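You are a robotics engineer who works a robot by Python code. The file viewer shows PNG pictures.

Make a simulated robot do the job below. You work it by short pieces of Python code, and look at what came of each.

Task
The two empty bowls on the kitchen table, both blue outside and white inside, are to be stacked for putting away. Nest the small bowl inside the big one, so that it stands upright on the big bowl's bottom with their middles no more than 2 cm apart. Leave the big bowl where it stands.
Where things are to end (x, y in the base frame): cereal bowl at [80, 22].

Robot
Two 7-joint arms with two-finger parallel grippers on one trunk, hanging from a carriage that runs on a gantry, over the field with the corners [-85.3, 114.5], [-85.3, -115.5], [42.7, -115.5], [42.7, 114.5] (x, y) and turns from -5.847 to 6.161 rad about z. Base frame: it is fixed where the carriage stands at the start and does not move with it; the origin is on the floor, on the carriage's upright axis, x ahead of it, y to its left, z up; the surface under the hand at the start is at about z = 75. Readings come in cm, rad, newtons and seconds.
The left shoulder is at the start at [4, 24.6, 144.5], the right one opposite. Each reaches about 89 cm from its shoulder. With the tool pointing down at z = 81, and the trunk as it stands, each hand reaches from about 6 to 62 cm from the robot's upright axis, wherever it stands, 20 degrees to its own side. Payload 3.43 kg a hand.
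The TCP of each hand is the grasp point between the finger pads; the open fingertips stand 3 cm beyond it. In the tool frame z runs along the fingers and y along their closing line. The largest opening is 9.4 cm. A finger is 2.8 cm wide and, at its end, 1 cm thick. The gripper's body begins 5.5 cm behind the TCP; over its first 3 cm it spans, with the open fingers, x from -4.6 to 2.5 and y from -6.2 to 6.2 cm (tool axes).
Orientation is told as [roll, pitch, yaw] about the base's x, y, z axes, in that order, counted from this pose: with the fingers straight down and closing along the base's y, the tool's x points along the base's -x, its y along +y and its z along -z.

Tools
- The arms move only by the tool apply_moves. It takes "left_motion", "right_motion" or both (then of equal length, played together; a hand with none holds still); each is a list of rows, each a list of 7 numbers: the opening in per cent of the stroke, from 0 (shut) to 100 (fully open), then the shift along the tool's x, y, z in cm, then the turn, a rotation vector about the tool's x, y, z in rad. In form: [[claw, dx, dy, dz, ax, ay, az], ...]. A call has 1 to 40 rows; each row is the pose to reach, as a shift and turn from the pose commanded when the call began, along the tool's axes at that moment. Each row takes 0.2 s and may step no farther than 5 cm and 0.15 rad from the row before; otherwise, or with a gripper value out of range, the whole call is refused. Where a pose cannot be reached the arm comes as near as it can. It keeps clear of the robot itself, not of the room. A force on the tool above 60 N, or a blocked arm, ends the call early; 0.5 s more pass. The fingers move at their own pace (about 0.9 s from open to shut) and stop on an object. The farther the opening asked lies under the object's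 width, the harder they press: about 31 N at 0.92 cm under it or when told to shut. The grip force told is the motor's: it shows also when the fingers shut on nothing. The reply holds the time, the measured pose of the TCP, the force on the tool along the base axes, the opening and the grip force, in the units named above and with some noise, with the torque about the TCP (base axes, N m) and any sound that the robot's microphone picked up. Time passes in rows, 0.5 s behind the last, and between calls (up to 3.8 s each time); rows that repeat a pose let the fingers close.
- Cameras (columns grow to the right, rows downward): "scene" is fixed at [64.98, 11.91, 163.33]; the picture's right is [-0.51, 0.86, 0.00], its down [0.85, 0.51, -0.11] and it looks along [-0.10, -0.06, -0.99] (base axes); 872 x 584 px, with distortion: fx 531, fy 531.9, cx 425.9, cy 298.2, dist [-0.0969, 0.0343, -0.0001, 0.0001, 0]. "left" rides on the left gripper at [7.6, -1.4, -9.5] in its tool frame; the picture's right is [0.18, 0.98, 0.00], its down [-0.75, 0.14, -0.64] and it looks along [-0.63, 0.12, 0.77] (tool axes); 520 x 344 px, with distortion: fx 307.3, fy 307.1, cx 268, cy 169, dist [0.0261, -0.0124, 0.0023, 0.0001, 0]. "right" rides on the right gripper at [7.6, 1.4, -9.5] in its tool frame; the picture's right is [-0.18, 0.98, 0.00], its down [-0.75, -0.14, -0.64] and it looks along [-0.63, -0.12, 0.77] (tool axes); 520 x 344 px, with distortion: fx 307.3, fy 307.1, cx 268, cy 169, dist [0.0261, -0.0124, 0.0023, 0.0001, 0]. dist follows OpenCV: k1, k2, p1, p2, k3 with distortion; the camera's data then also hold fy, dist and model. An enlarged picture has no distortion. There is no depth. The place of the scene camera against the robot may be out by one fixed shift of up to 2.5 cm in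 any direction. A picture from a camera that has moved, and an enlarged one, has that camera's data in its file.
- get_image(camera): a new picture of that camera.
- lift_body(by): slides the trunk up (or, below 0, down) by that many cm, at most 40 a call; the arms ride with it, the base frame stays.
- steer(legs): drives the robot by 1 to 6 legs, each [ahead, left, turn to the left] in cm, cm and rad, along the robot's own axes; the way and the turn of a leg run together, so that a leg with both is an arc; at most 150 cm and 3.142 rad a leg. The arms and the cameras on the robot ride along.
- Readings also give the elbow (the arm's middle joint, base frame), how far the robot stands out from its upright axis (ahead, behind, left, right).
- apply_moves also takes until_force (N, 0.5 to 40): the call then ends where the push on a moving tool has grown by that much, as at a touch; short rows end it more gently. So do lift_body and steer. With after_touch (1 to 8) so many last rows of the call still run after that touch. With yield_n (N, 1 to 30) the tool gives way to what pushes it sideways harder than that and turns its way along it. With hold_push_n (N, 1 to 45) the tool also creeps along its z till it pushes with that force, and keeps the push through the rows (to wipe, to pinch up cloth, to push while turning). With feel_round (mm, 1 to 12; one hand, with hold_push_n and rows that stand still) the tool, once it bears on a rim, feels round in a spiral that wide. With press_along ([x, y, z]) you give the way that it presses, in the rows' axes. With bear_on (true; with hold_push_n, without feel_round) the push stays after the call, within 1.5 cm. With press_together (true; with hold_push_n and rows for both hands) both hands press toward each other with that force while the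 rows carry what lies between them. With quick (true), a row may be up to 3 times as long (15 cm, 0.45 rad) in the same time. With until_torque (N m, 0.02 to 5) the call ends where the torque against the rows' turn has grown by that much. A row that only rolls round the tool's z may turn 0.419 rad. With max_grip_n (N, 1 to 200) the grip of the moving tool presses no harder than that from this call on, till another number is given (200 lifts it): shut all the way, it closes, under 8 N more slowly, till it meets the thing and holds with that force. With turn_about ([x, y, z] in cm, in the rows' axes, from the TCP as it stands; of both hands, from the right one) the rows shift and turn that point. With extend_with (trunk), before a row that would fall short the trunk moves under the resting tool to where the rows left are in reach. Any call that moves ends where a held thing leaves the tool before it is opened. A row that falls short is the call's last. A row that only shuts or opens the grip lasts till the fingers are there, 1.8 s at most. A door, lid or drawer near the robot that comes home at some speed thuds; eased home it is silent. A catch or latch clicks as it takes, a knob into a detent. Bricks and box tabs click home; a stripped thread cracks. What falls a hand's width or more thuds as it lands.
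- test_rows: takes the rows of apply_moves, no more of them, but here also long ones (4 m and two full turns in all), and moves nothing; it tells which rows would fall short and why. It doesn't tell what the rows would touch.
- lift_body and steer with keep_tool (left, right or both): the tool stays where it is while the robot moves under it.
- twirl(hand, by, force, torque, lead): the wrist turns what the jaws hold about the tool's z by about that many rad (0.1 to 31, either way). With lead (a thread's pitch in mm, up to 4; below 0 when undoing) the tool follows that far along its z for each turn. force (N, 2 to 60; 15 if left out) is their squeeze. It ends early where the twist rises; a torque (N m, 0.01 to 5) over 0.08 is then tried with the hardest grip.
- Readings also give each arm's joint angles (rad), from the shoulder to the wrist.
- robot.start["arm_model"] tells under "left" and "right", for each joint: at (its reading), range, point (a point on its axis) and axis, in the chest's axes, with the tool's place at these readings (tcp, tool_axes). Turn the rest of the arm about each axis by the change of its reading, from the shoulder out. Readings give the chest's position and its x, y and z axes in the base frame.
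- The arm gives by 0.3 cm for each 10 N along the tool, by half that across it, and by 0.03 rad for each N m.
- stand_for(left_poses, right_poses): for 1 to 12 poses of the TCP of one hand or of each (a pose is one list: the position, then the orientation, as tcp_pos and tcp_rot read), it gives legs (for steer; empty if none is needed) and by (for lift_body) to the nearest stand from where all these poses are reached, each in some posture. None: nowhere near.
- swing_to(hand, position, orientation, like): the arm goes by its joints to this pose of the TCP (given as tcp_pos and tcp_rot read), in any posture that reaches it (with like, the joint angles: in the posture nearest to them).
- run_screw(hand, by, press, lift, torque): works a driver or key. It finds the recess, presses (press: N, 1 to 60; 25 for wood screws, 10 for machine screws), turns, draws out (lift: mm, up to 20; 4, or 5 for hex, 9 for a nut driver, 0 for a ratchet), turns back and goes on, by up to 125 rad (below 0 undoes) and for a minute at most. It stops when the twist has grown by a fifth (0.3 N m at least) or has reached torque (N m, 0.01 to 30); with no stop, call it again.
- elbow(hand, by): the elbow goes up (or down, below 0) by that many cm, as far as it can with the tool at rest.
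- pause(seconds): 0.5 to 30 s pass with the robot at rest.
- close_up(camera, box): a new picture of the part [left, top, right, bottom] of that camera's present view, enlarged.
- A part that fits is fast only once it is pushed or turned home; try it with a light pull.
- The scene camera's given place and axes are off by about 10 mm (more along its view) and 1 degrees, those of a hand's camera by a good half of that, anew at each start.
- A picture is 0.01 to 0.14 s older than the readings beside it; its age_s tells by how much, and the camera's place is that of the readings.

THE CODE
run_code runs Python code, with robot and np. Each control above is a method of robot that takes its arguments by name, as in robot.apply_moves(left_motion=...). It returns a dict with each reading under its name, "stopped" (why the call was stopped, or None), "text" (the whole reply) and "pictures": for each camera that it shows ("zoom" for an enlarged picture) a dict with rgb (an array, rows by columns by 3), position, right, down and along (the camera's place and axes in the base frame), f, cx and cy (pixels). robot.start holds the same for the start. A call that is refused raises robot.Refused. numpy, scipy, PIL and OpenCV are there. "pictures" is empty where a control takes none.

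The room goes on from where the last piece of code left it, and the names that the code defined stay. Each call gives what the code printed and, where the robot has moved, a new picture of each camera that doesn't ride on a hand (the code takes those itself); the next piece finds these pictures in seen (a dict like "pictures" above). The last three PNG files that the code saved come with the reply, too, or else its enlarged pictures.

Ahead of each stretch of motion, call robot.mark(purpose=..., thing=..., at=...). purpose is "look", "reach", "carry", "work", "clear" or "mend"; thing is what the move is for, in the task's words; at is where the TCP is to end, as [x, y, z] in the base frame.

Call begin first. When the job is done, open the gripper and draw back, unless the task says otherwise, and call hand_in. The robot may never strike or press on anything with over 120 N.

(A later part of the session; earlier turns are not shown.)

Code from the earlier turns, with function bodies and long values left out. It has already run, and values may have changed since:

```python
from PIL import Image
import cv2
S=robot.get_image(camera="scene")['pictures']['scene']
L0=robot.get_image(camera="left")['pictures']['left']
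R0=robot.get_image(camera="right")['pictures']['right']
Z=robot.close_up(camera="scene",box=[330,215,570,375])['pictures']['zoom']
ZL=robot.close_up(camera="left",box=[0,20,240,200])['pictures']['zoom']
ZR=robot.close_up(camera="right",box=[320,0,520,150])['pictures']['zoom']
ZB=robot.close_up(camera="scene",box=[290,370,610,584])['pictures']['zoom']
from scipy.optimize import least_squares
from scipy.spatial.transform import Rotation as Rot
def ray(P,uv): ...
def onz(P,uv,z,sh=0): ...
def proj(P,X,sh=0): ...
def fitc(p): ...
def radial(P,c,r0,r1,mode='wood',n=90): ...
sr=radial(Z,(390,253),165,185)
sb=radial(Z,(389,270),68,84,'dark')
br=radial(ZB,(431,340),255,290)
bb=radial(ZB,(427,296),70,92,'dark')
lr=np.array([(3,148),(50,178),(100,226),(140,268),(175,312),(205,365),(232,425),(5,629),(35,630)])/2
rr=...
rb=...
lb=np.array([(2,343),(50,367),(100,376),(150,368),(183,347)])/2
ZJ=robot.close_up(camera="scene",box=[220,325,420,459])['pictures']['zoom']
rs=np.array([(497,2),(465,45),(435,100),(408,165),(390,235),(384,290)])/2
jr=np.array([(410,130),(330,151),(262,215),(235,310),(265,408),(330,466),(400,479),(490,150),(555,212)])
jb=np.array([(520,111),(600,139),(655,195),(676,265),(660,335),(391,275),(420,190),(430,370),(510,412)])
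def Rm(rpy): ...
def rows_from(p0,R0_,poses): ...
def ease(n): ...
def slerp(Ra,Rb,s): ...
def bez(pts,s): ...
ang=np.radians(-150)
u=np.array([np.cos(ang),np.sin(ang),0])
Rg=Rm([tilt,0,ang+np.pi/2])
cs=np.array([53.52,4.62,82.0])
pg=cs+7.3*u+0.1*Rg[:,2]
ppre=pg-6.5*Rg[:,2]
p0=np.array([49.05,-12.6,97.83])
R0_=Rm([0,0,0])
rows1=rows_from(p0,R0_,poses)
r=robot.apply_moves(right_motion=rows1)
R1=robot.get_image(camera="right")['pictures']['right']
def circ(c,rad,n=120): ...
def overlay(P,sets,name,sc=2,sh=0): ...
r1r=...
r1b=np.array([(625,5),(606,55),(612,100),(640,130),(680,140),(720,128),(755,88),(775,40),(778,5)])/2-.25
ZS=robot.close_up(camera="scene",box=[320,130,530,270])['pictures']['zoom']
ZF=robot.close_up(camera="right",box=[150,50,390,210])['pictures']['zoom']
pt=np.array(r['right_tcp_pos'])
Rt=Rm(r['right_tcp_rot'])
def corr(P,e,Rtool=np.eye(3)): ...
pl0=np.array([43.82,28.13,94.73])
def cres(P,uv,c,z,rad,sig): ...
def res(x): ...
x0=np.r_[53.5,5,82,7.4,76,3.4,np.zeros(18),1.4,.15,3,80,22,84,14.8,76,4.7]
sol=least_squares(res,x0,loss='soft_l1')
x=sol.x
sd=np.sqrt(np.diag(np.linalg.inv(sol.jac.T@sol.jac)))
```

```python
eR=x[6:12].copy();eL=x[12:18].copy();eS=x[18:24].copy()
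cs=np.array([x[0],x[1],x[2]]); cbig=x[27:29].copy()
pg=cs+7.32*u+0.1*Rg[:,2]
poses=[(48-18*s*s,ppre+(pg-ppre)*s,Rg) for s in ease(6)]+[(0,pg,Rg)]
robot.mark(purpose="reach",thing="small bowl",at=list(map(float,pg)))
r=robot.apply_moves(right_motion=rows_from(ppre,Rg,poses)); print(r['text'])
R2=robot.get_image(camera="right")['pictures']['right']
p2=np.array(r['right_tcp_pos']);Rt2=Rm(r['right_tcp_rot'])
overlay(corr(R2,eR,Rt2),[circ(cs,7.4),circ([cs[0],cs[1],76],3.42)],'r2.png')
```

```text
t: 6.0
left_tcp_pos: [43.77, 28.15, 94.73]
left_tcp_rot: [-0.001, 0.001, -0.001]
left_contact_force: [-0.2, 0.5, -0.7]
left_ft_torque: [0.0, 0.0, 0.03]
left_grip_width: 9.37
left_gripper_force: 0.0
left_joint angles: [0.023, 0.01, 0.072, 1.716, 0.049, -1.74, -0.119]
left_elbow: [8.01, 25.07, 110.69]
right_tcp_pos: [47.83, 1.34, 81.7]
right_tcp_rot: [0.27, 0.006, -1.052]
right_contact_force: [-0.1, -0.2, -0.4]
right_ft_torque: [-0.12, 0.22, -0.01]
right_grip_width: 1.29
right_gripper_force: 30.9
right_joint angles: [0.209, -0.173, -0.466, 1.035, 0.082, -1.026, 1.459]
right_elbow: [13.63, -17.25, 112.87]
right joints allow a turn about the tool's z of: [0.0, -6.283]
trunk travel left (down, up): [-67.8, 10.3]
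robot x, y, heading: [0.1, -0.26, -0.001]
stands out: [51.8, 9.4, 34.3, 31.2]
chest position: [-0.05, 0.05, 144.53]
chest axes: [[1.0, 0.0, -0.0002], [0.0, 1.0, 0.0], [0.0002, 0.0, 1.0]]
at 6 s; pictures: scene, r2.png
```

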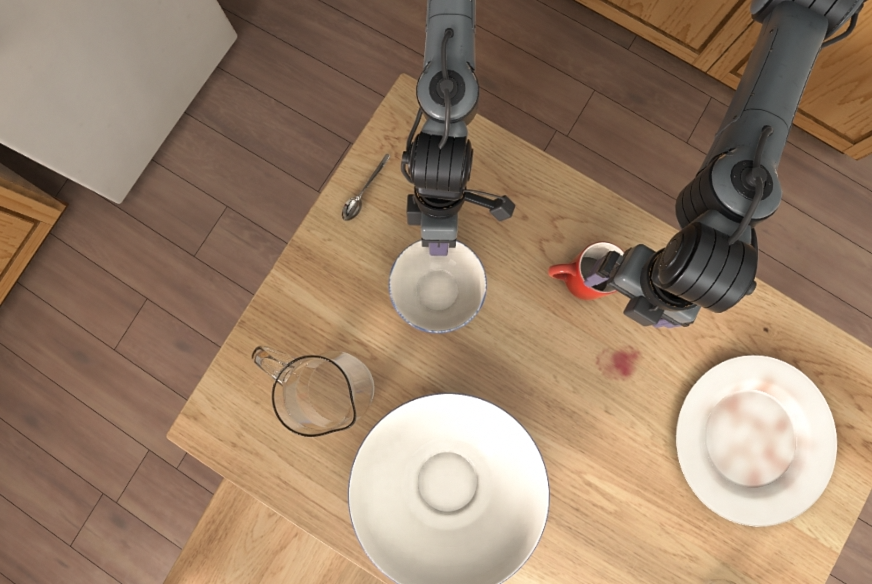

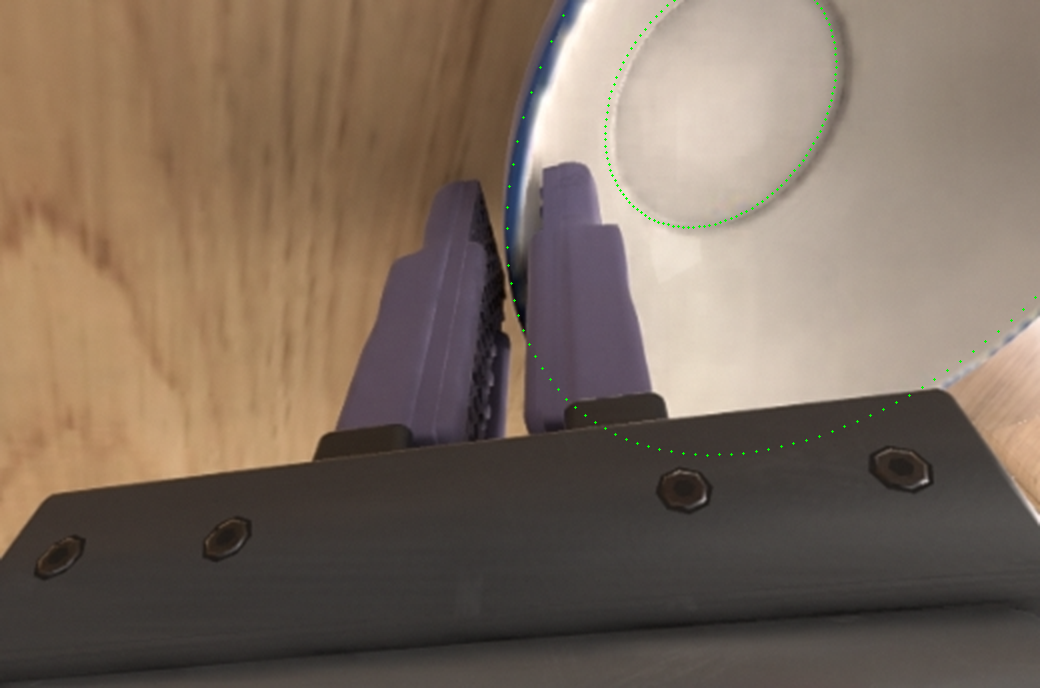

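```python
pup=pg+np.array([0,4.5,13.5])
poses=[(0,bez([pg,pg+[0,0,9],pup],s),Rg) for s in ease(9)]
pplace=np.r_[cbig,82.6]+7.4*u
robot.mark(purpose="carry",thing="small bowl",at=list(map(float,pplace)))
r=robot.apply_moves(right_motion=rows_from(pg,Rg,poses)); print(r['text'])
R3=robot.get_image(camera="right")['pictures']['right']
p3=np.array(r['right_tcp_pos']);Rt3=Rm(r['right_tcp_rot'])
d=p3-pg
overlay(corr(R3,eR,Rt3),[circ(cs+d,7.4),circ(np.array([cs[0],cs[1],76])+d,3.42)],'r3.png')
J=corr(ZJ,eS)
print('jug base',np.array(fitc(onz(J,jb,75.3))))
for z in (94,96,98): print(z,np.array(fitc(onz(J,jr,z))),onz(J,[(585,425),(160,110)],z)[:,:2].ravel())
Z3=robot.close_up(camera="scene",box=[345,190,585,350])['pictures']['zoom']
overlay(corr(Z3,eS),[circ(cs+d,7.4),circ(np.array([cs[0],cs[1],76])+d,3.42)],'z3.png',sc=1)
L3=robot.get_image(camera="left")['pictures']['left']
Image.fromarray(L3['rgb']).save('l3.png')
```

```text
t: 8.0
left_tcp_pos: [43.78, 28.15, 94.73]
left_tcp_rot: [-0.001, 0.001, -0.001]
left_contact_force: [0.1, 0.4, -0.3]
left_ft_torque: [0.0, 0.0, 0.03]
left_grip_width: 9.37
left_gripper_force: 0.1
left_joint angles: [0.023, 0.01, 0.072, 1.716, 0.049, -1.74, -0.119]
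left_elbow: [8.01, 25.07, 110.69]
right_tcp_pos: [47.82, 4.65, 94.05]
right_tcp_rot: [0.277, 0.004, -1.051]
right_contact_force: [0.0, -0.2, -0.3]
right_ft_torque: [0.02, -0.01, 0.05]
right_grip_width: 0.0
right_gripper_force: 24.2
right_joint angles: [0.194, -0.157, -0.599, 1.408, 0.202, -1.374, 1.459]
right_elbow: [12.81, -17.34, 112.06]
right joints allow a turn about the tool's z of: [0.0, -6.283]
trunk travel left (down, up): [-67.8, 10.3]
robot x, y, heading: [0.1, -0.26, -0.001]
stands out: [51.8, 9.4, 34.3, 31.2]
chest position: [-0.04, 0.05, 144.53]
chest axes: [[1.0, 0.0, 0.0], [0.0, 1.0, 0.0], [0.0, 0.0, 1.0]]
stopped in row 8 (right hand): the held thing left the tool; the commanded pose is now the measured one
jug base [75.865 -0.241  5.473  0.171]
94 [76.451 -0.437  5.148  0.022] [76.666  6.01  75.499 -9.954]
96 [76.113 -0.101  4.996  0.022] [76.322  6.157 75.189 -9.338]
98 [75.775  0.235  4.845  0.021] [75.977  6.303 74.879 -8.722]
at 8 s; pictures: scene, r3.png, z3.png, l3.png
```

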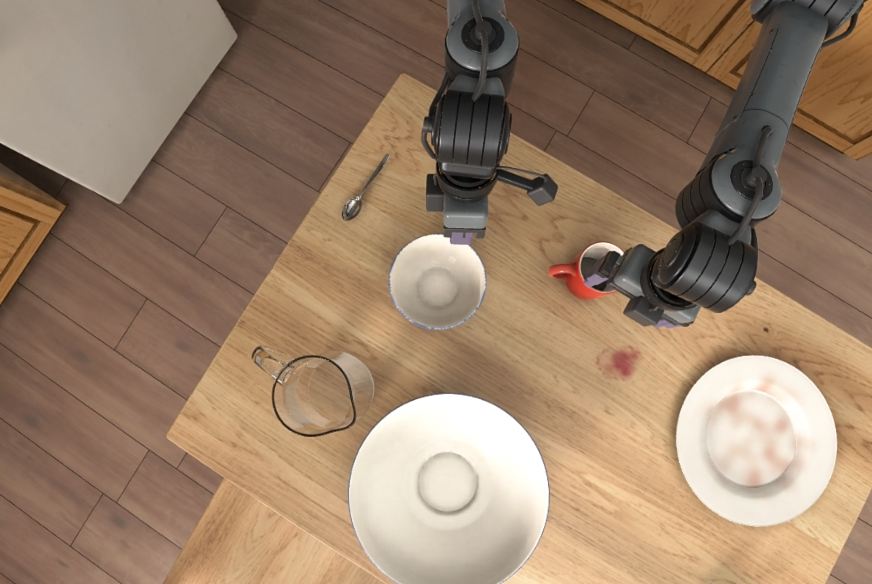

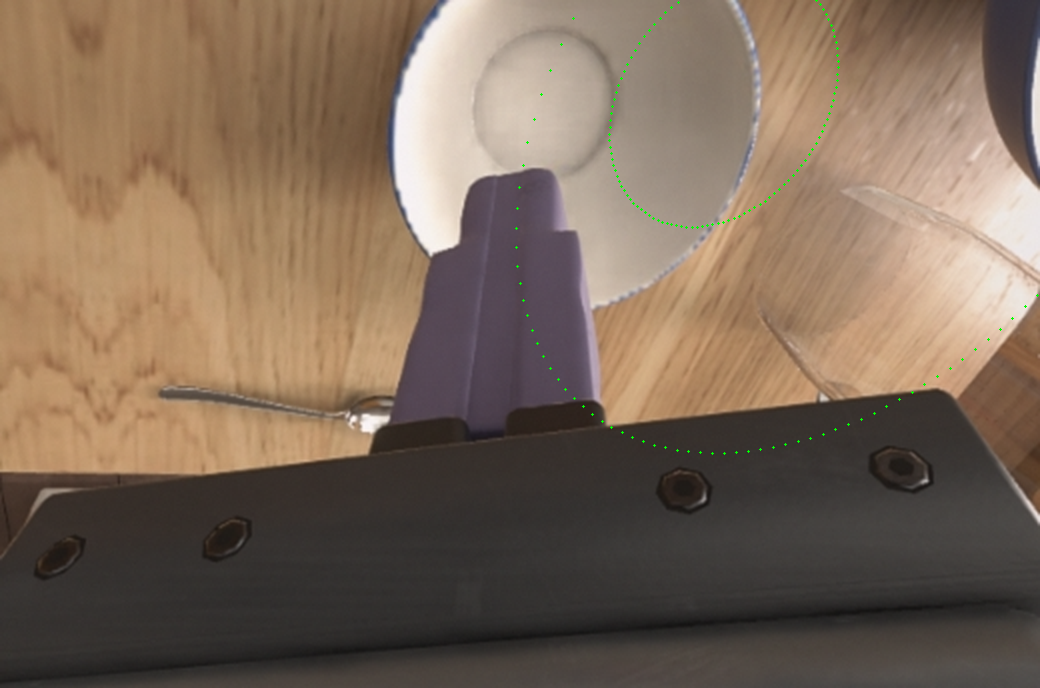

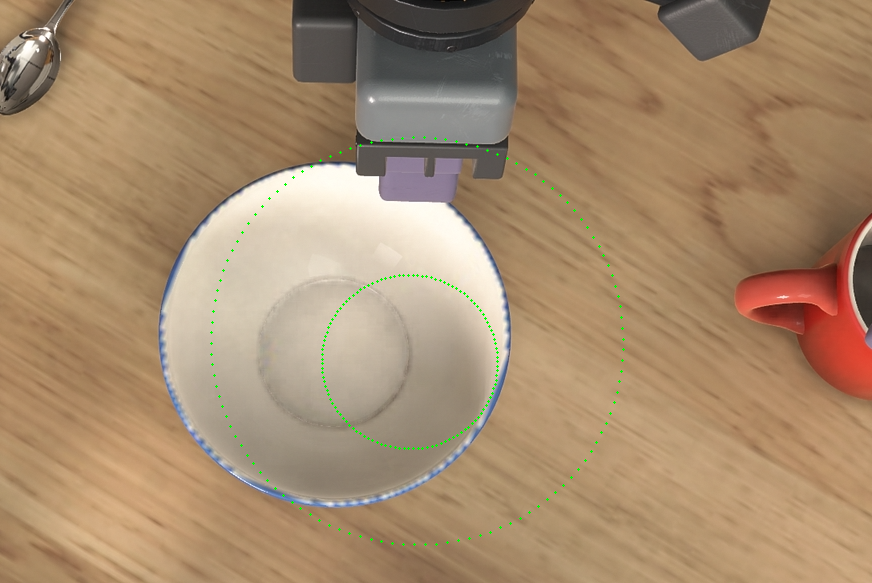

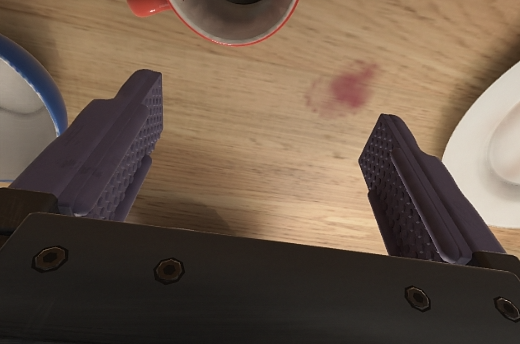

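```python
Image.fromarray(R2['rgb'][60:230,150:400]).resize((1250,850),Image.BICUBIC).save('r2c.png')
sr3=radial(Z3,(334,334),165,185)
X=onz(corr(Z3,eS),sr3,81.76); f_=fitc(X); ok=abs(np.hypot(X[:,0]-f_[0],X[:,1]-f_[1])-f_[2])<.1
print('scene now',np.array(fitc(X[ok])),'before',np.array(fitc(onz(corr(Z,eS),sr,81.76))))
r3r=np.array([(442,3),(412,50),(394,105),(391,160),(403,210),(428,254),(597,306),(640,289),(690,255),(730,200),(753,140),(758,85),(748,35),(733,3)])/2-.25
for z in (81.3,81.76,82.3): print(z,np.array(fitc(onz(corr(R3,eR,Rt3),r3r,z))))
# bowl pose in R2
r2r=np.array([(572,3),(545,60),(525,130),(515,200),(516,260),(524,315),(950,385),(1000,348),(1037,315)])/2-.25
r2b=np.array([(680,3),(640,55),(618,110),(617,170),(645,215),(695,231),(750,214),(800,175),(835,120),(846,60),(830,5)])/2-.25
C=corr(R2,eR,Rt2)
def rs_(y):
    n=Rot.from_rotvec([y[3],y[4],0]).apply([0,0,1]);o=[]
    for uv,h,rad in ((r2r,0,7.38),(r2b,-5.8,3.42)):
        c=y[:3]+h*n; d=ray(C,uv); t=((c-C['position'])@n)/(d@n); o.append(np.linalg.norm(C['position']+d*t[:,None]-c,axis=1)-rad)
    return np.concatenate(o)
s2=least_squares(rs_,np.r_[cs,0,0]);print(s2.x,s2.fun.std())
ZL3=robot.close_up(camera="left",box=[0,25,160,131])['pictures']['zoom']
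Image.fromarray(ZL3['rgb']).resize((1040,694),Image.LANCZOS).save('zl3.png')
ZR3=robot.close_up(camera="right",box=[170,0,410,160])['pictures']['zoom']
Image.fromarray(ZR3['rgb']).resize((1040,694),Image.LANCZOS).save('zr3.png')
```

```text
scene now [53.749  4.669  7.477  0.02 ] before [54.095  4.887  7.476  0.019]
81.3 [53.803  4.445  7.526  0.046]
81.76 [53.588  4.563  7.373  0.045]
82.3 [53.337  4.701  7.194  0.044]
[54.133  5.021 81.994 -0.012 -0.019] 0.05158841238242942
at 8 s; pictures: r2c.png, zl3.png, zr3.png
```

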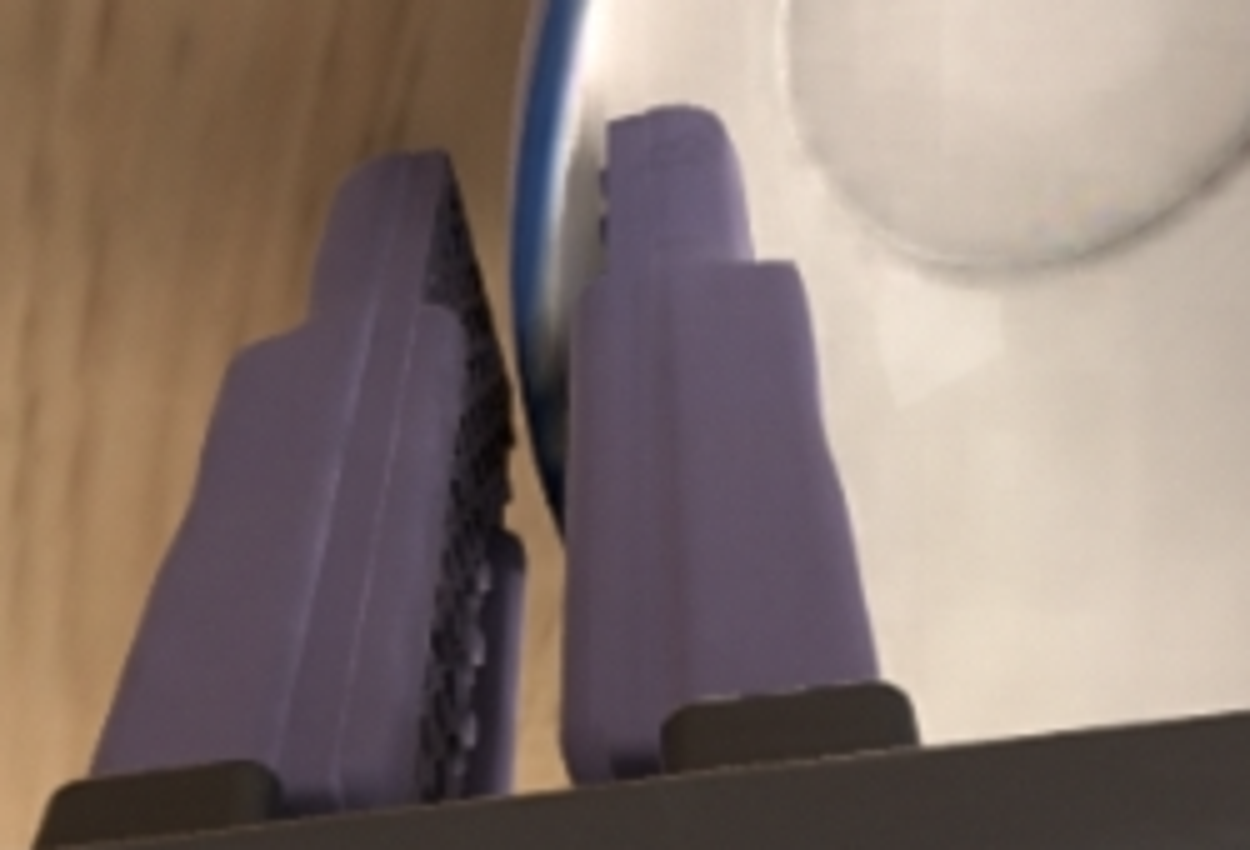

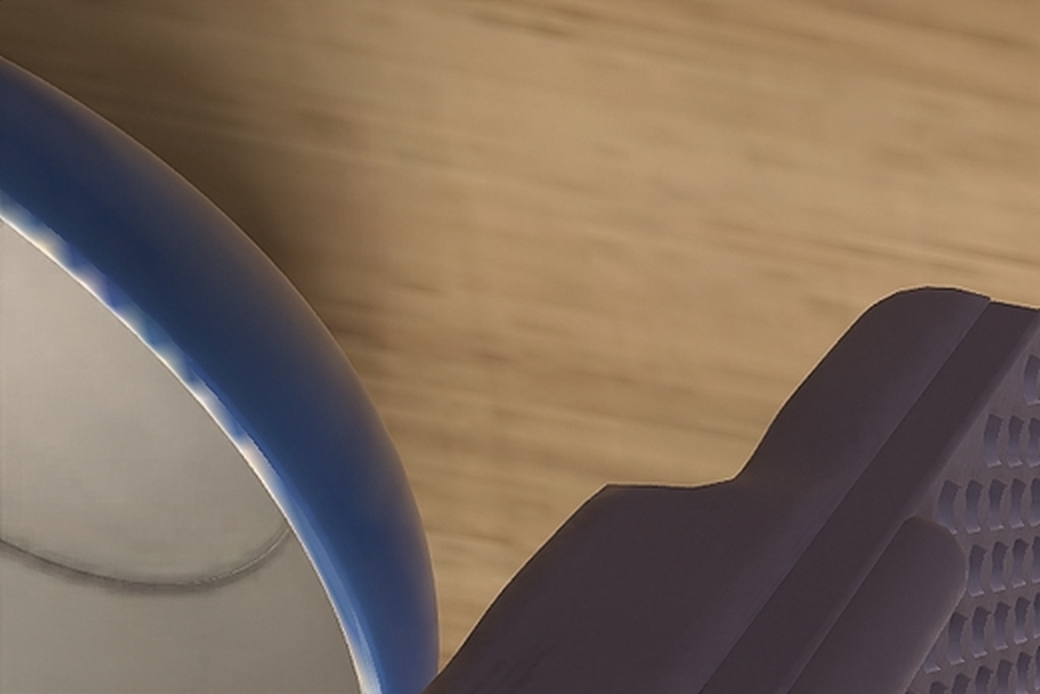

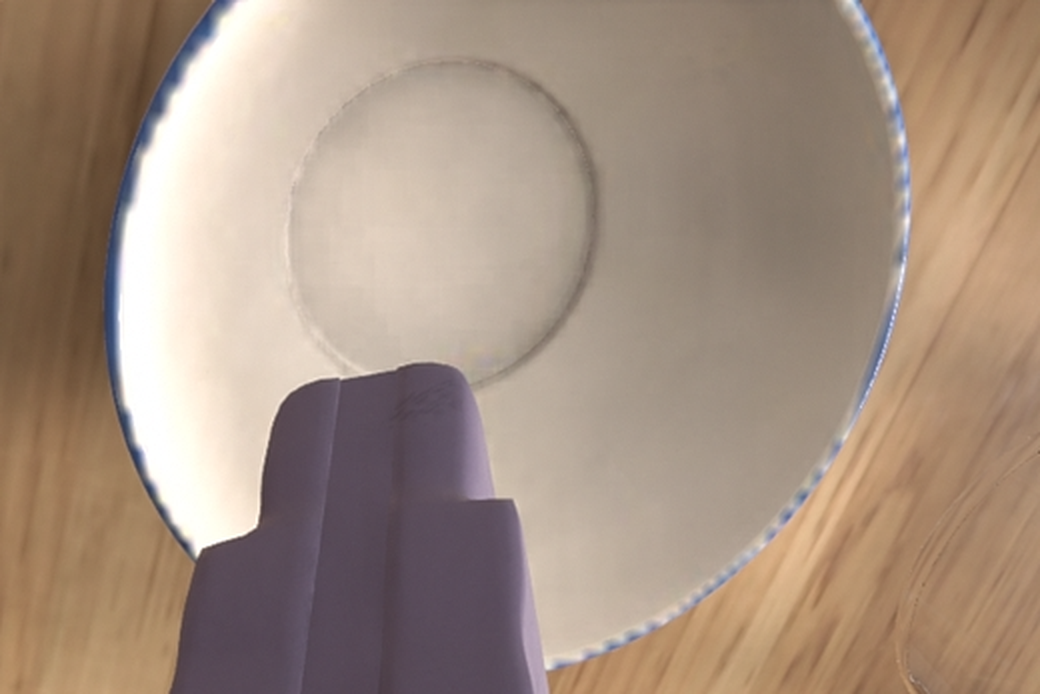

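```python
CL=corr(ZL3,eL,R0_)
lr3=np.array([(2,207),(60,248),(120,305),(180,365),(240,435),(290,510),(335,595),(370,685)])/2-.25
ls3=np.array([(2,57),(70,96),(140,145),(210,206),(280,280),(340,358),(390,448),(422,535),(438,630)])/2-.25
fl=fitc(onz(CL,lr3,81.76));print(np.array(fl))
CR=corr(ZR,eR,R0_); fr=fitc(onz(CR,rr,81.76));print(np.array(fr))
for z in np.arange(75.5,82.1,.5):
    o=[]
    for P,pts,c in ((CL,ls3,fl),(CR,rs,fr)):
        X=onz(P,pts,z); o.append(np.hypot(X[:,0]-c[0],X[:,1]-c[1]).min())
    print(z,np.array(o))
# table height from the spoon's tip, seen by scene and right cameras
def tri(obs):
    A=np.zeros((3,3));b=np.zeros(3)
    for P,uv in obs:
        d=ray(P,uv)[0];d/=np.linalg.norm(d);M=np.eye(3)-np.outer(d,d);A+=M;b+=M@P['position']
    return np.linalg.solve(A,b)
print('spoon end',tri([(corr(ZS,eS),(284,103)),(corr(R3,eR,Rt3),(80,196)),(corr(R1,eR,Rt),(93,201))]))
print('stain',tri([(corr(S,eS),(622,362)),(corr(L0,eL,R0_),(350,90))]))
print('big rim seen from right cam',[ (z,np.hypot(*(onz(corr(R3,eR,Rt3),[(514.5,55)],z)[0,:2]-cbig))) for z in (83,84,85)])
```

```text
[53.634  4.554  7.403  0.022]
[54.148  4.86   7.379  0.017]
75.5 [4.079 5.133]
76.0 [4.491 5.362]
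76.5 [4.904 5.592]
77.0 [5.318 5.816]
77.5 [5.733 6.036]
78.0 [6.144 6.257]
78.5 [6.508 6.477]
79.0 [6.868 6.681]
79.5 [7.12  6.867]
80.0 [7.391 7.026]
80.5 [7.681 7.182]
81.0 [7.99  7.345]
81.5 [8.314 7.515]
82.0 [8.653 7.69 ]
spoon end [ 38.31  -14.499  75.324]
stain [48.555 37.259 74.822]
big rim seen from right cam [(83, np.float64(13.053677654028167)), (84, np.float64(13.929718447935565)), (85, np.float64(14.883205475395181))]
at 8 s; pictures: none, as the robot has not moved
```

```python
cs2=np.array([53.70,4.62,81.76])
Rg2=Rm([0.40,0,ang+np.pi/2])
pg2=cs2+7.45*u+1.35*Rg2[:,2]
poses=[]
for s in ease(13):
    poses.append((42 if s<.8 else 34,bez([p3,pg2-9*Rg2[:,2],pg2-6*Rg2[:,2],pg2-3*Rg2[:,2],pg2],s),slerp(Rt3,Rg2,min(1,s/.55))))
print(np.array([Rg2.T@(p-pg2) for g,p,R in poses]))
poses+=[(0,pg2,Rg2)]
rows=rows_from(p3,Rt3,poses)
t=robot.test_rows(right_motion=rows)['text'];print(t)
if 'every row is in reach' in t:
    robot.mark(purpose="mend",thing="small bowl",at=list(map(float,pg2)))
    r=robot.apply_moves(right_motion=rows); print(r['text'])
    R4=robot.get_image(camera="right")['pictures']['right']
    p4=np.array(r['right_tcp_pos']);Rt4=Rm(r['right_tcp_rot'])
    overlay(corr(R4,eR,Rt4),[circ(cs2,7.4),circ([cs2[0],cs2[1],76],3.42)],'r4.png')
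    Z4=robot.close_up(camera="scene",box=[320,190,560,350])['pictures']['zoom']
    overlay(corr(Z4,eS),[circ(cs2,7.47),circ([cs2[0],cs2[1],76],3.42)],'z4.png',sc=1)
```

```text
[[  2.771   6.514 -11.56 ]
 [  2.279   5.357 -11.04 ]
 [  1.659   3.9   -10.236]
 [  1.066   2.505  -9.2  ]
 [  0.598   1.405  -7.989]
 [  0.287   0.674  -6.666]
 [  0.114   0.267  -5.299]
 [  0.035   0.083  -3.957]
 [  0.008   0.018  -2.708]
 [  0.001   0.002  -1.622]
 [  0.      0.     -0.765]
 [  0.      0.     -0.202]
 [  0.      0.      0.   ]]
every row is in reach
t: 11.7
left_tcp_pos: [43.78, 28.15, 94.74]
left_tcp_rot: [-0.001, 0.001, -0.001]
left_contact_force: [0.3, 0.7, 0.3]
left_ft_torque: [0.02, 0.02, -0.02]
left_grip_width: 9.37
left_gripper_force: 0.0
left_joint angles: [0.023, 0.01, 0.072, 1.716, 0.049, -1.74, -0.119]
left_elbow: [8.01, 25.07, 110.69]
right_tcp_pos: [47.66, 1.12, 80.4]
right_tcp_rot: [0.396, 0.001, -1.05]
right_contact_force: [0.1, -0.3, -0.2]
right_ft_torque: [-0.12, 0.21, -0.02]
right_grip_width: 1.49
right_gripper_force: 31.0
right_joint angles: [0.145, -0.169, -0.429, 1.054, 0.086, -0.86, 1.405]
right_elbow: [11.52, -17.56, 112.26]
right joints allow a turn about the tool's z of: [0.0, -6.283]
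trunk travel left (down, up): [-67.8, 10.3]
robot x, y, heading: [0.1, -0.26, -0.001]
stands out: [50.9, 9.4, 34.3, 31.2]
chest position: [-0.05, 0.05, 144.52]
chest axes: [[1.0, 0.0, -0.0001], [0.0, 1.0, 0.0], [0.0001, 0.0, 1.0]]
at 12 s; pictures: scene, r4.png, z4.png
```

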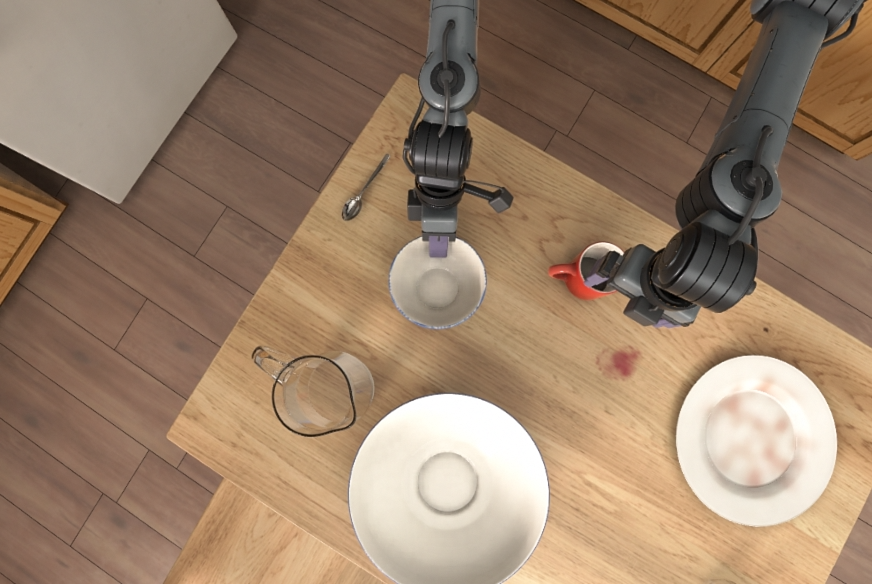

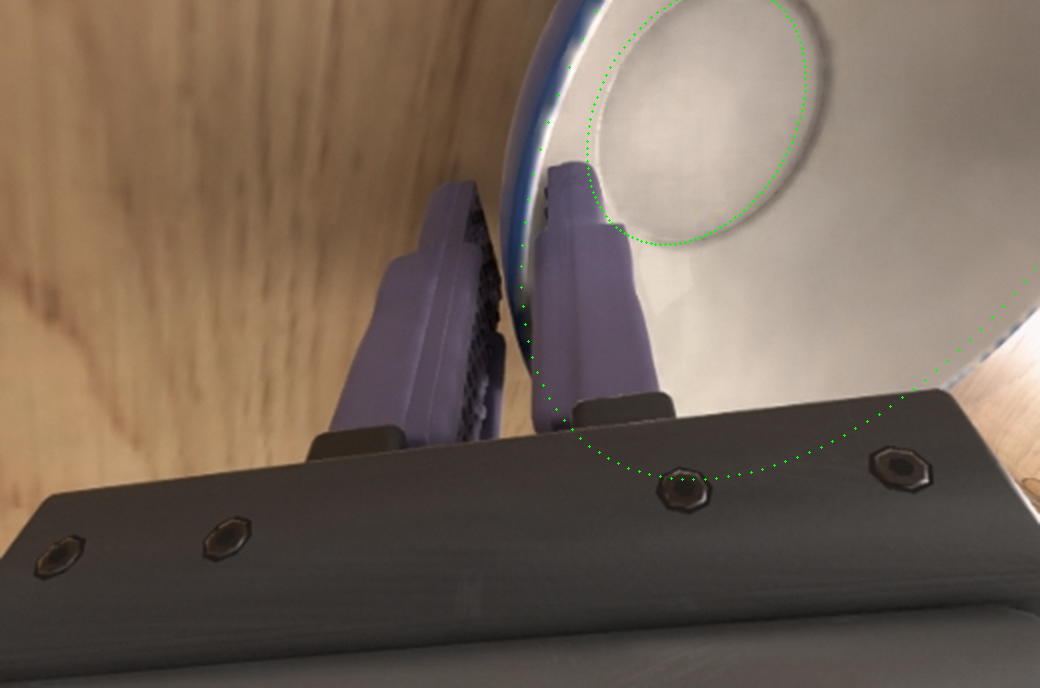

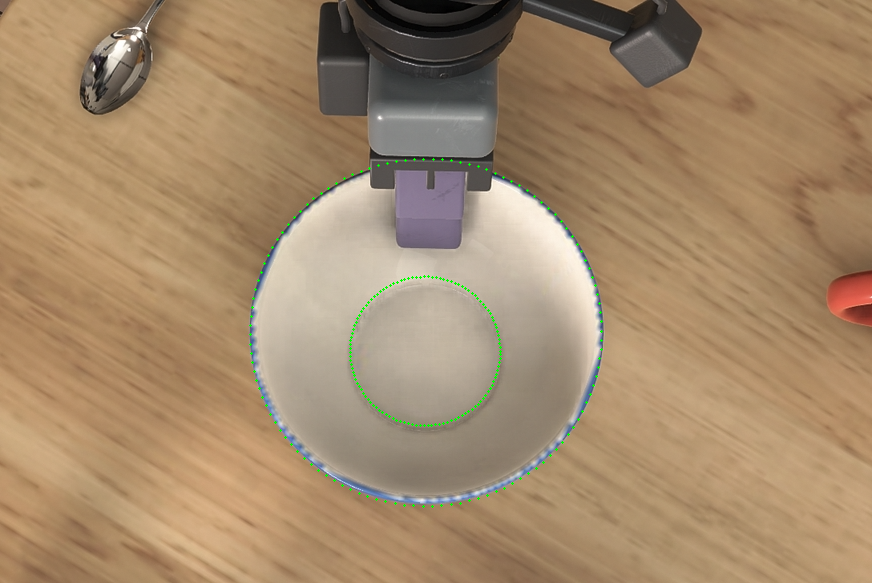

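```python
pa=pg2+np.array([0,0,2.0])
poses=[(0,pg2+(pa-pg2)*s,Rg2) for s in ease(5)]
robot.mark(purpose="carry",thing="small bowl",at=list(map(float,np.r_[cbig,81.5]+7.0*u)))
r=robot.apply_moves(right_motion=rows_from(pg2,Rg2,poses))
def show(r): print('\n'.join(l for l in r['text'].split('\n') if not l.startswith(('left','chest','trunk','stands'))))
show(r)
g5=robot.get_image(camera="right");R5=g5['pictures']['right']
p5=np.array(r['right_tcp_pos']);Rt5=Rm(r['right_tcp_rot'])
d=p5-p4
overlay(corr(R5,eR,Rt5),[circ(cs2+d,7.4),circ(np.array([cs2[0],cs2[1],76])+d,3.42)],'r5.png')
Z5=robot.close_up(camera="scene",box=[320,190,560,350])['pictures']['zoom']
overlay(corr(Z5,eS),[circ(cs2+d,7.47),circ(np.array([cs2[0],cs2[1],76])+d,3.42)],'z5.png',sc=1)
print(g5['text'])
```

```text
t: 13.8
right_tcp_pos: [47.61, 1.16, 82.42]
right_tcp_rot: [0.404, 0.001, -1.05]
right_contact_force: [0.0, -0.2, -3.4]
right_ft_torque: [-0.13, 0.21, -0.01]
right_grip_width: 1.49
right_gripper_force: 31.2
right_joint angles: [0.119, -0.145, -0.454, 1.154, 0.082, -0.918, 1.426]
right_elbow: [10.6, -18.09, 111.89]
right joints allow a turn about the tool's z of: [0.0, -6.283]
robot x, y, heading: [0.1, -0.26, -0.001]
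taken
at 14 s; pictures: scene, r5.png, z5.png
```

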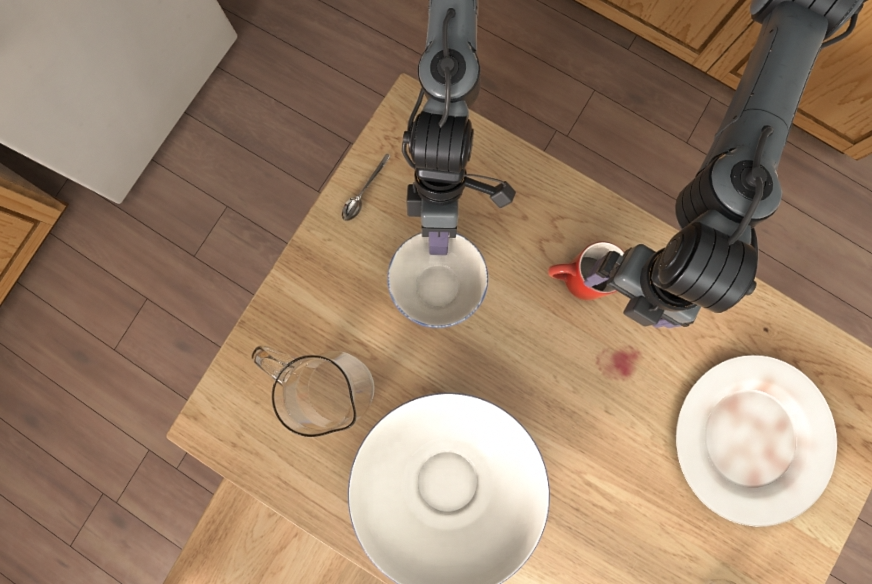

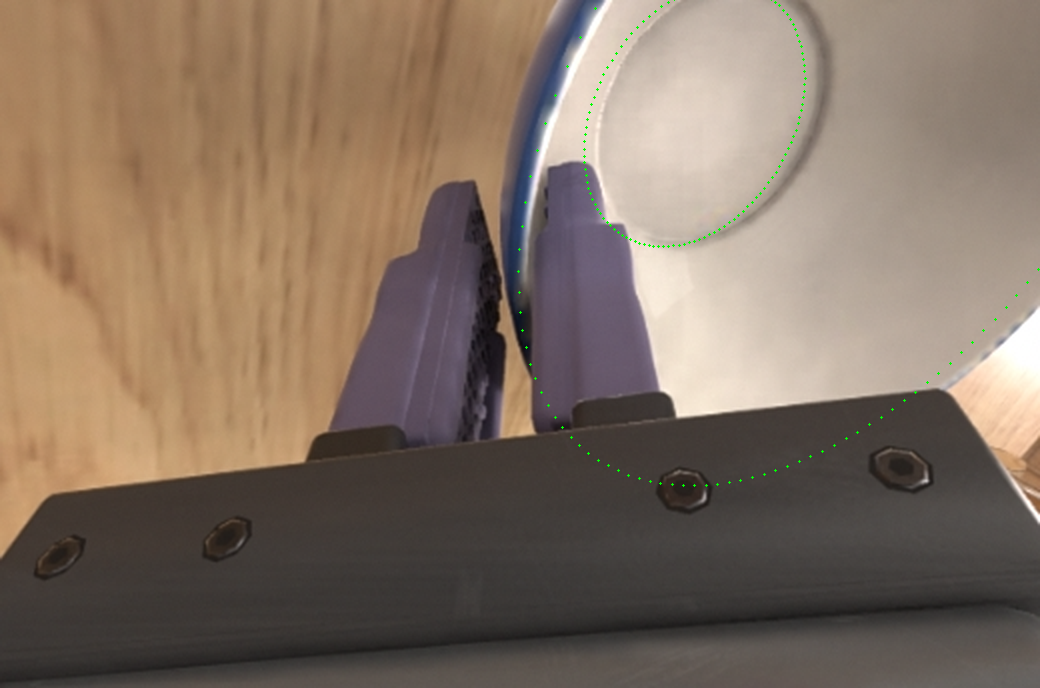

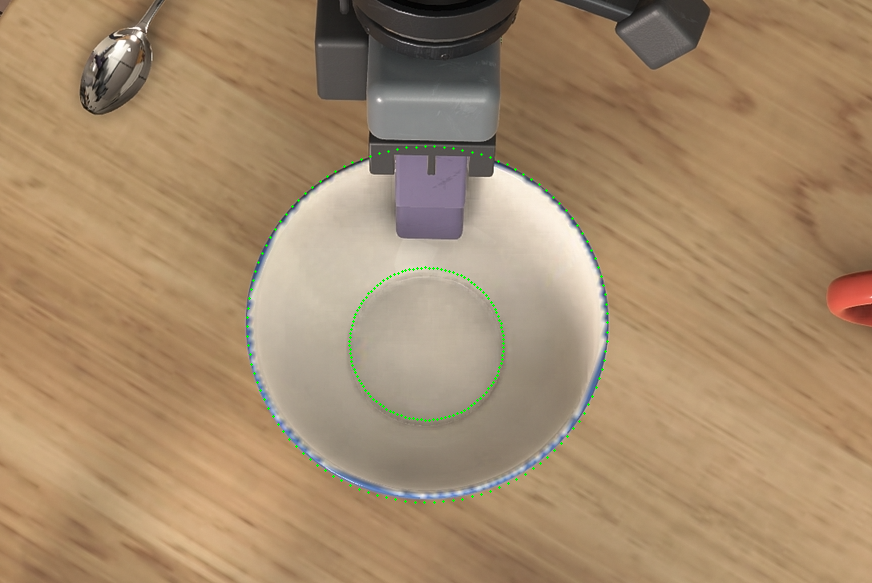

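```python
r5r=np.array([(603,3),(572,50),(547,110),(530,180),(521,250),(521,310),(950,385),(1000,342),(1037,307)])/2-.25
r5b=np.array([(680,3),(635,45),(606,100),(598,160),(625,230),(680,243),(730,228),(780,190),(815,130),(827,75),(808,10)])/2-.25
sr5=radial(Z5,(427,325),165,190); sb5=radial(Z5,(426,351),68,84,'dark')
sr5=sr5[~((sr5[:,1]<200)&(abs(sr5[:,0]-430)<90))]
def posefit(sets,c0):
    def f(y):
        n=Rot.from_rotvec([y[3],y[4],0]).apply([0,0,1]);o=[]
        for C,uv,h,rad,w in sets:
            c=y[:3]+h*n; d=ray(C,uv); t=((c-C['position'])@n)/(d@n); o.append(w*(np.linalg.norm(C['position']+d*t[:,None]-c,axis=1)-rad))
        return np.concatenate(o)
    s=least_squares(f,np.r_[c0,0,0],loss='soft_l1',f_scale=.05); return s.x,s.fun.std()
C5=corr(R5,eR,Rt5);CZ=corr(Z5,eS)
A=[(C5,r5r,0,7.38,1),(C5,r5b,-5.8,3.42,1)];B=[(CZ,sr5,0,7.476,.4),(CZ,sb5,-5.8,3.42,.3)]
for st in (A,B,A+B):
    y,e=posefit(st,cs2+d);print(y,e,'tilt about tool x',y[3:5]@Rg2[:2,0])
print(np.abs(R5['rgb'].astype(float)-R4['rgb']).mean())
```

```text
[53.681  4.671 84.034  0.032 -0.048] 0.04086160600201989 tilt about tool x -0.05753842565386607
[53.625  4.604 84.052  0.053 -0.06 ] 0.026773736919236835 tilt about tool x -0.07839394748122147
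[53.652  4.615 84.052  0.043 -0.05 ] 0.031392499949786296 tilt about tool x -0.06476430979927161
12.56084339594514
at 14 s; pictures: none, as the robot has not moved
```

```python
bt=Rt5.T@(np.array([53.66,4.63,84.04])-p5)
Rc=Rm([0.343,0,ang+np.pi/2])
pup=np.array([53.7,9.6,94.3])-Rc@bt
poses=[(0,bez([pa,pa+[0,0,7],pup],s),slerp(Rg2,Rc,s)) for s in ease(10)]
print(pup,robot.test_rows(right_motion=rows_from(pa,Rg2,poses+[(0,pup-[0,0,6],Rc),(0,pup-[0,0,12.3],Rc)]))['text'])
r=robot.apply_moves(right_motion=rows_from(pa,Rg2,poses));show(r)
R6=robot.get_image(camera="right")['pictures']['right']
p6=np.array(r['right_tcp_pos']);Rt6=Rm(r['right_tcp_rot'])
c6=p6+Rt6@bt;print(c6)
overlay(corr(R6,eR,Rt6),[circ(c6,7.4),circ(c6-[0,0,5.8],3.42),circ(np.r_[cbig,84.33],14.44,200)],'r6.png')
```

```text
[47.586  6.069 93.108] every row is in reach
t: 16.1
right_tcp_pos: [47.49, 6.06, 92.96]
right_tcp_rot: [0.344, -0.001, -1.05]
right_contact_force: [-0.7, 0.5, -3.1]
right_ft_torque: [-0.12, 0.2, 0.02]
right_grip_width: 1.49
right_gripper_force: 31.7
right_joint angles: [0.166, -0.166, -0.625, 1.391, 0.251, -1.271, 1.431]
right_elbow: [12.09, -17.01, 112.31]
right joints allow a turn about the tool's z of: [0.0, -6.283]
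robot x, y, heading: [0.1, -0.26, -0.001]
[53.612  9.575 94.159]
at 16 s; pictures: scene, r6.png
```

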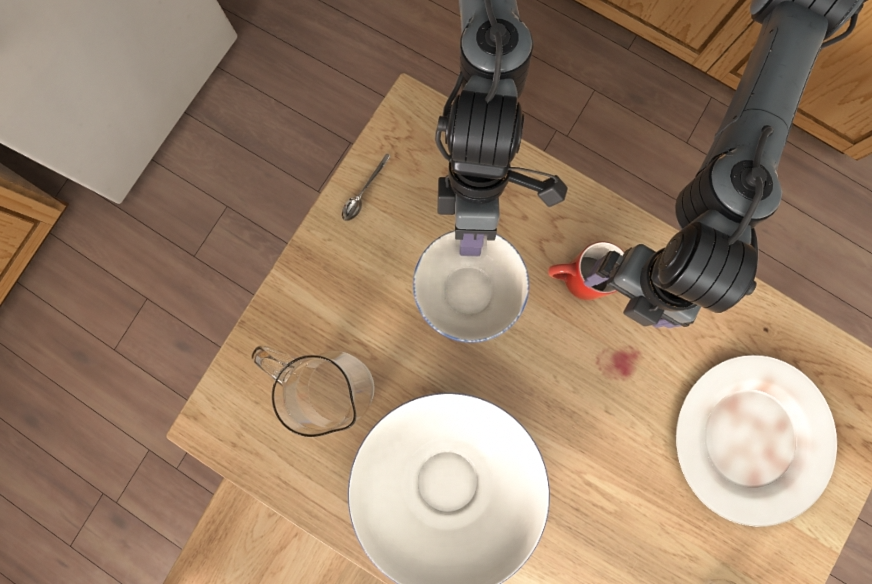

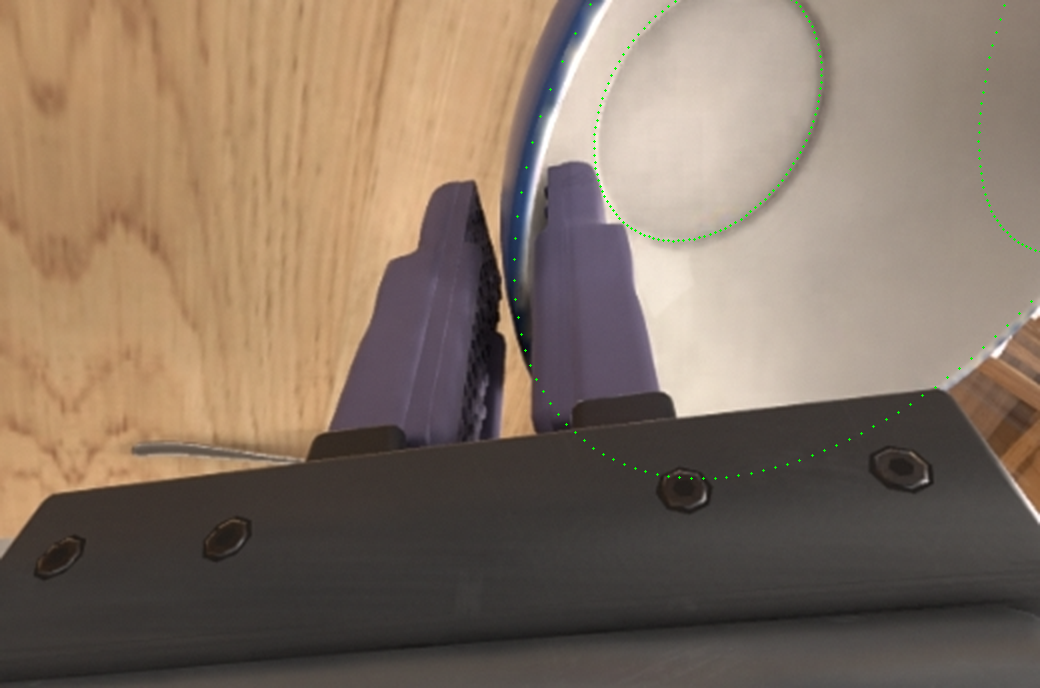

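```python
tgt=np.array([79.72,22.12])
dv=tgt-c6[:2]
r=robot.steer(legs=[[float(dv[0]),float(dv[1]),0.0]]);print(r['text'])
p7=np.array(r['right_tcp_pos']);Rt7=Rm(r['right_tcp_rot']);c7=p7+Rt7@bt;print(c7)
R7=robot.get_image(camera="right")['pictures']['right']
L7=robot.get_image(camera="left")['pictures']['left']
Z7=robot.close_up(camera="scene",box=[290,370,610,584])['pictures']['zoom']
sets=[circ(c7,7.4),circ(c7-[0,0,5.8],3.42),circ(np.r_[cbig,84.33],14.44,200),circ(np.r_[cbig,76.2],4.6,50)]
overlay(corr(R7,eR,Rt7),sets,'r7.png');overlay(corr(L7,eL,Rm(r['left_tcp_rot'])),sets,'l7.png');overlay(corr(Z7,eS),sets,'z7.png',sc=1)
```

```text
t: 19.3
left_tcp_pos: [70.05, 40.57, 94.68]
left_tcp_rot: [-0.001, 0.001, -0.003]
left_contact_force: [-1.0, 1.1, -0.1]
left_ft_torque: [-0.01, -0.02, -0.03]
left_grip_width: 9.37
left_gripper_force: 0.1
left_joint angles: [0.023, 0.009, 0.072, 1.714, 0.049, -1.738, -0.119]
left_elbow: [33.91, 37.93, 110.9]
right_tcp_pos: [73.63, 18.55, 93.02]
right_tcp_rot: [0.346, 0.001, -1.051]
right_contact_force: [0.1, 0.4, -3.4]
right_ft_torque: [-0.13, 0.17, -0.02]
right_grip_width: 1.49
right_gripper_force: 30.6
right_joint angles: [0.194, -0.117, -0.648, 1.395, 0.073, -1.278, 1.637]
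right_elbow: [38.98, -6.17, 112.01]
trunk travel left (down, up): [-67.9, 10.2]
robot x, y, heading: [26.54, 12.89, -0.004]
stands out: [51.1, 9.4, 34.3, 31.0]
chest position: [26.07, 12.65, 144.61]
chest axes: [[1.0, -0.0016, -0.0001], [0.0016, 1.0, 0.0001], [0.0001, -0.0001, 1.0]]
[79.755 22.055 94.233]
at 19 s; pictures: scene, r7.png, l7.png, z7.png
```

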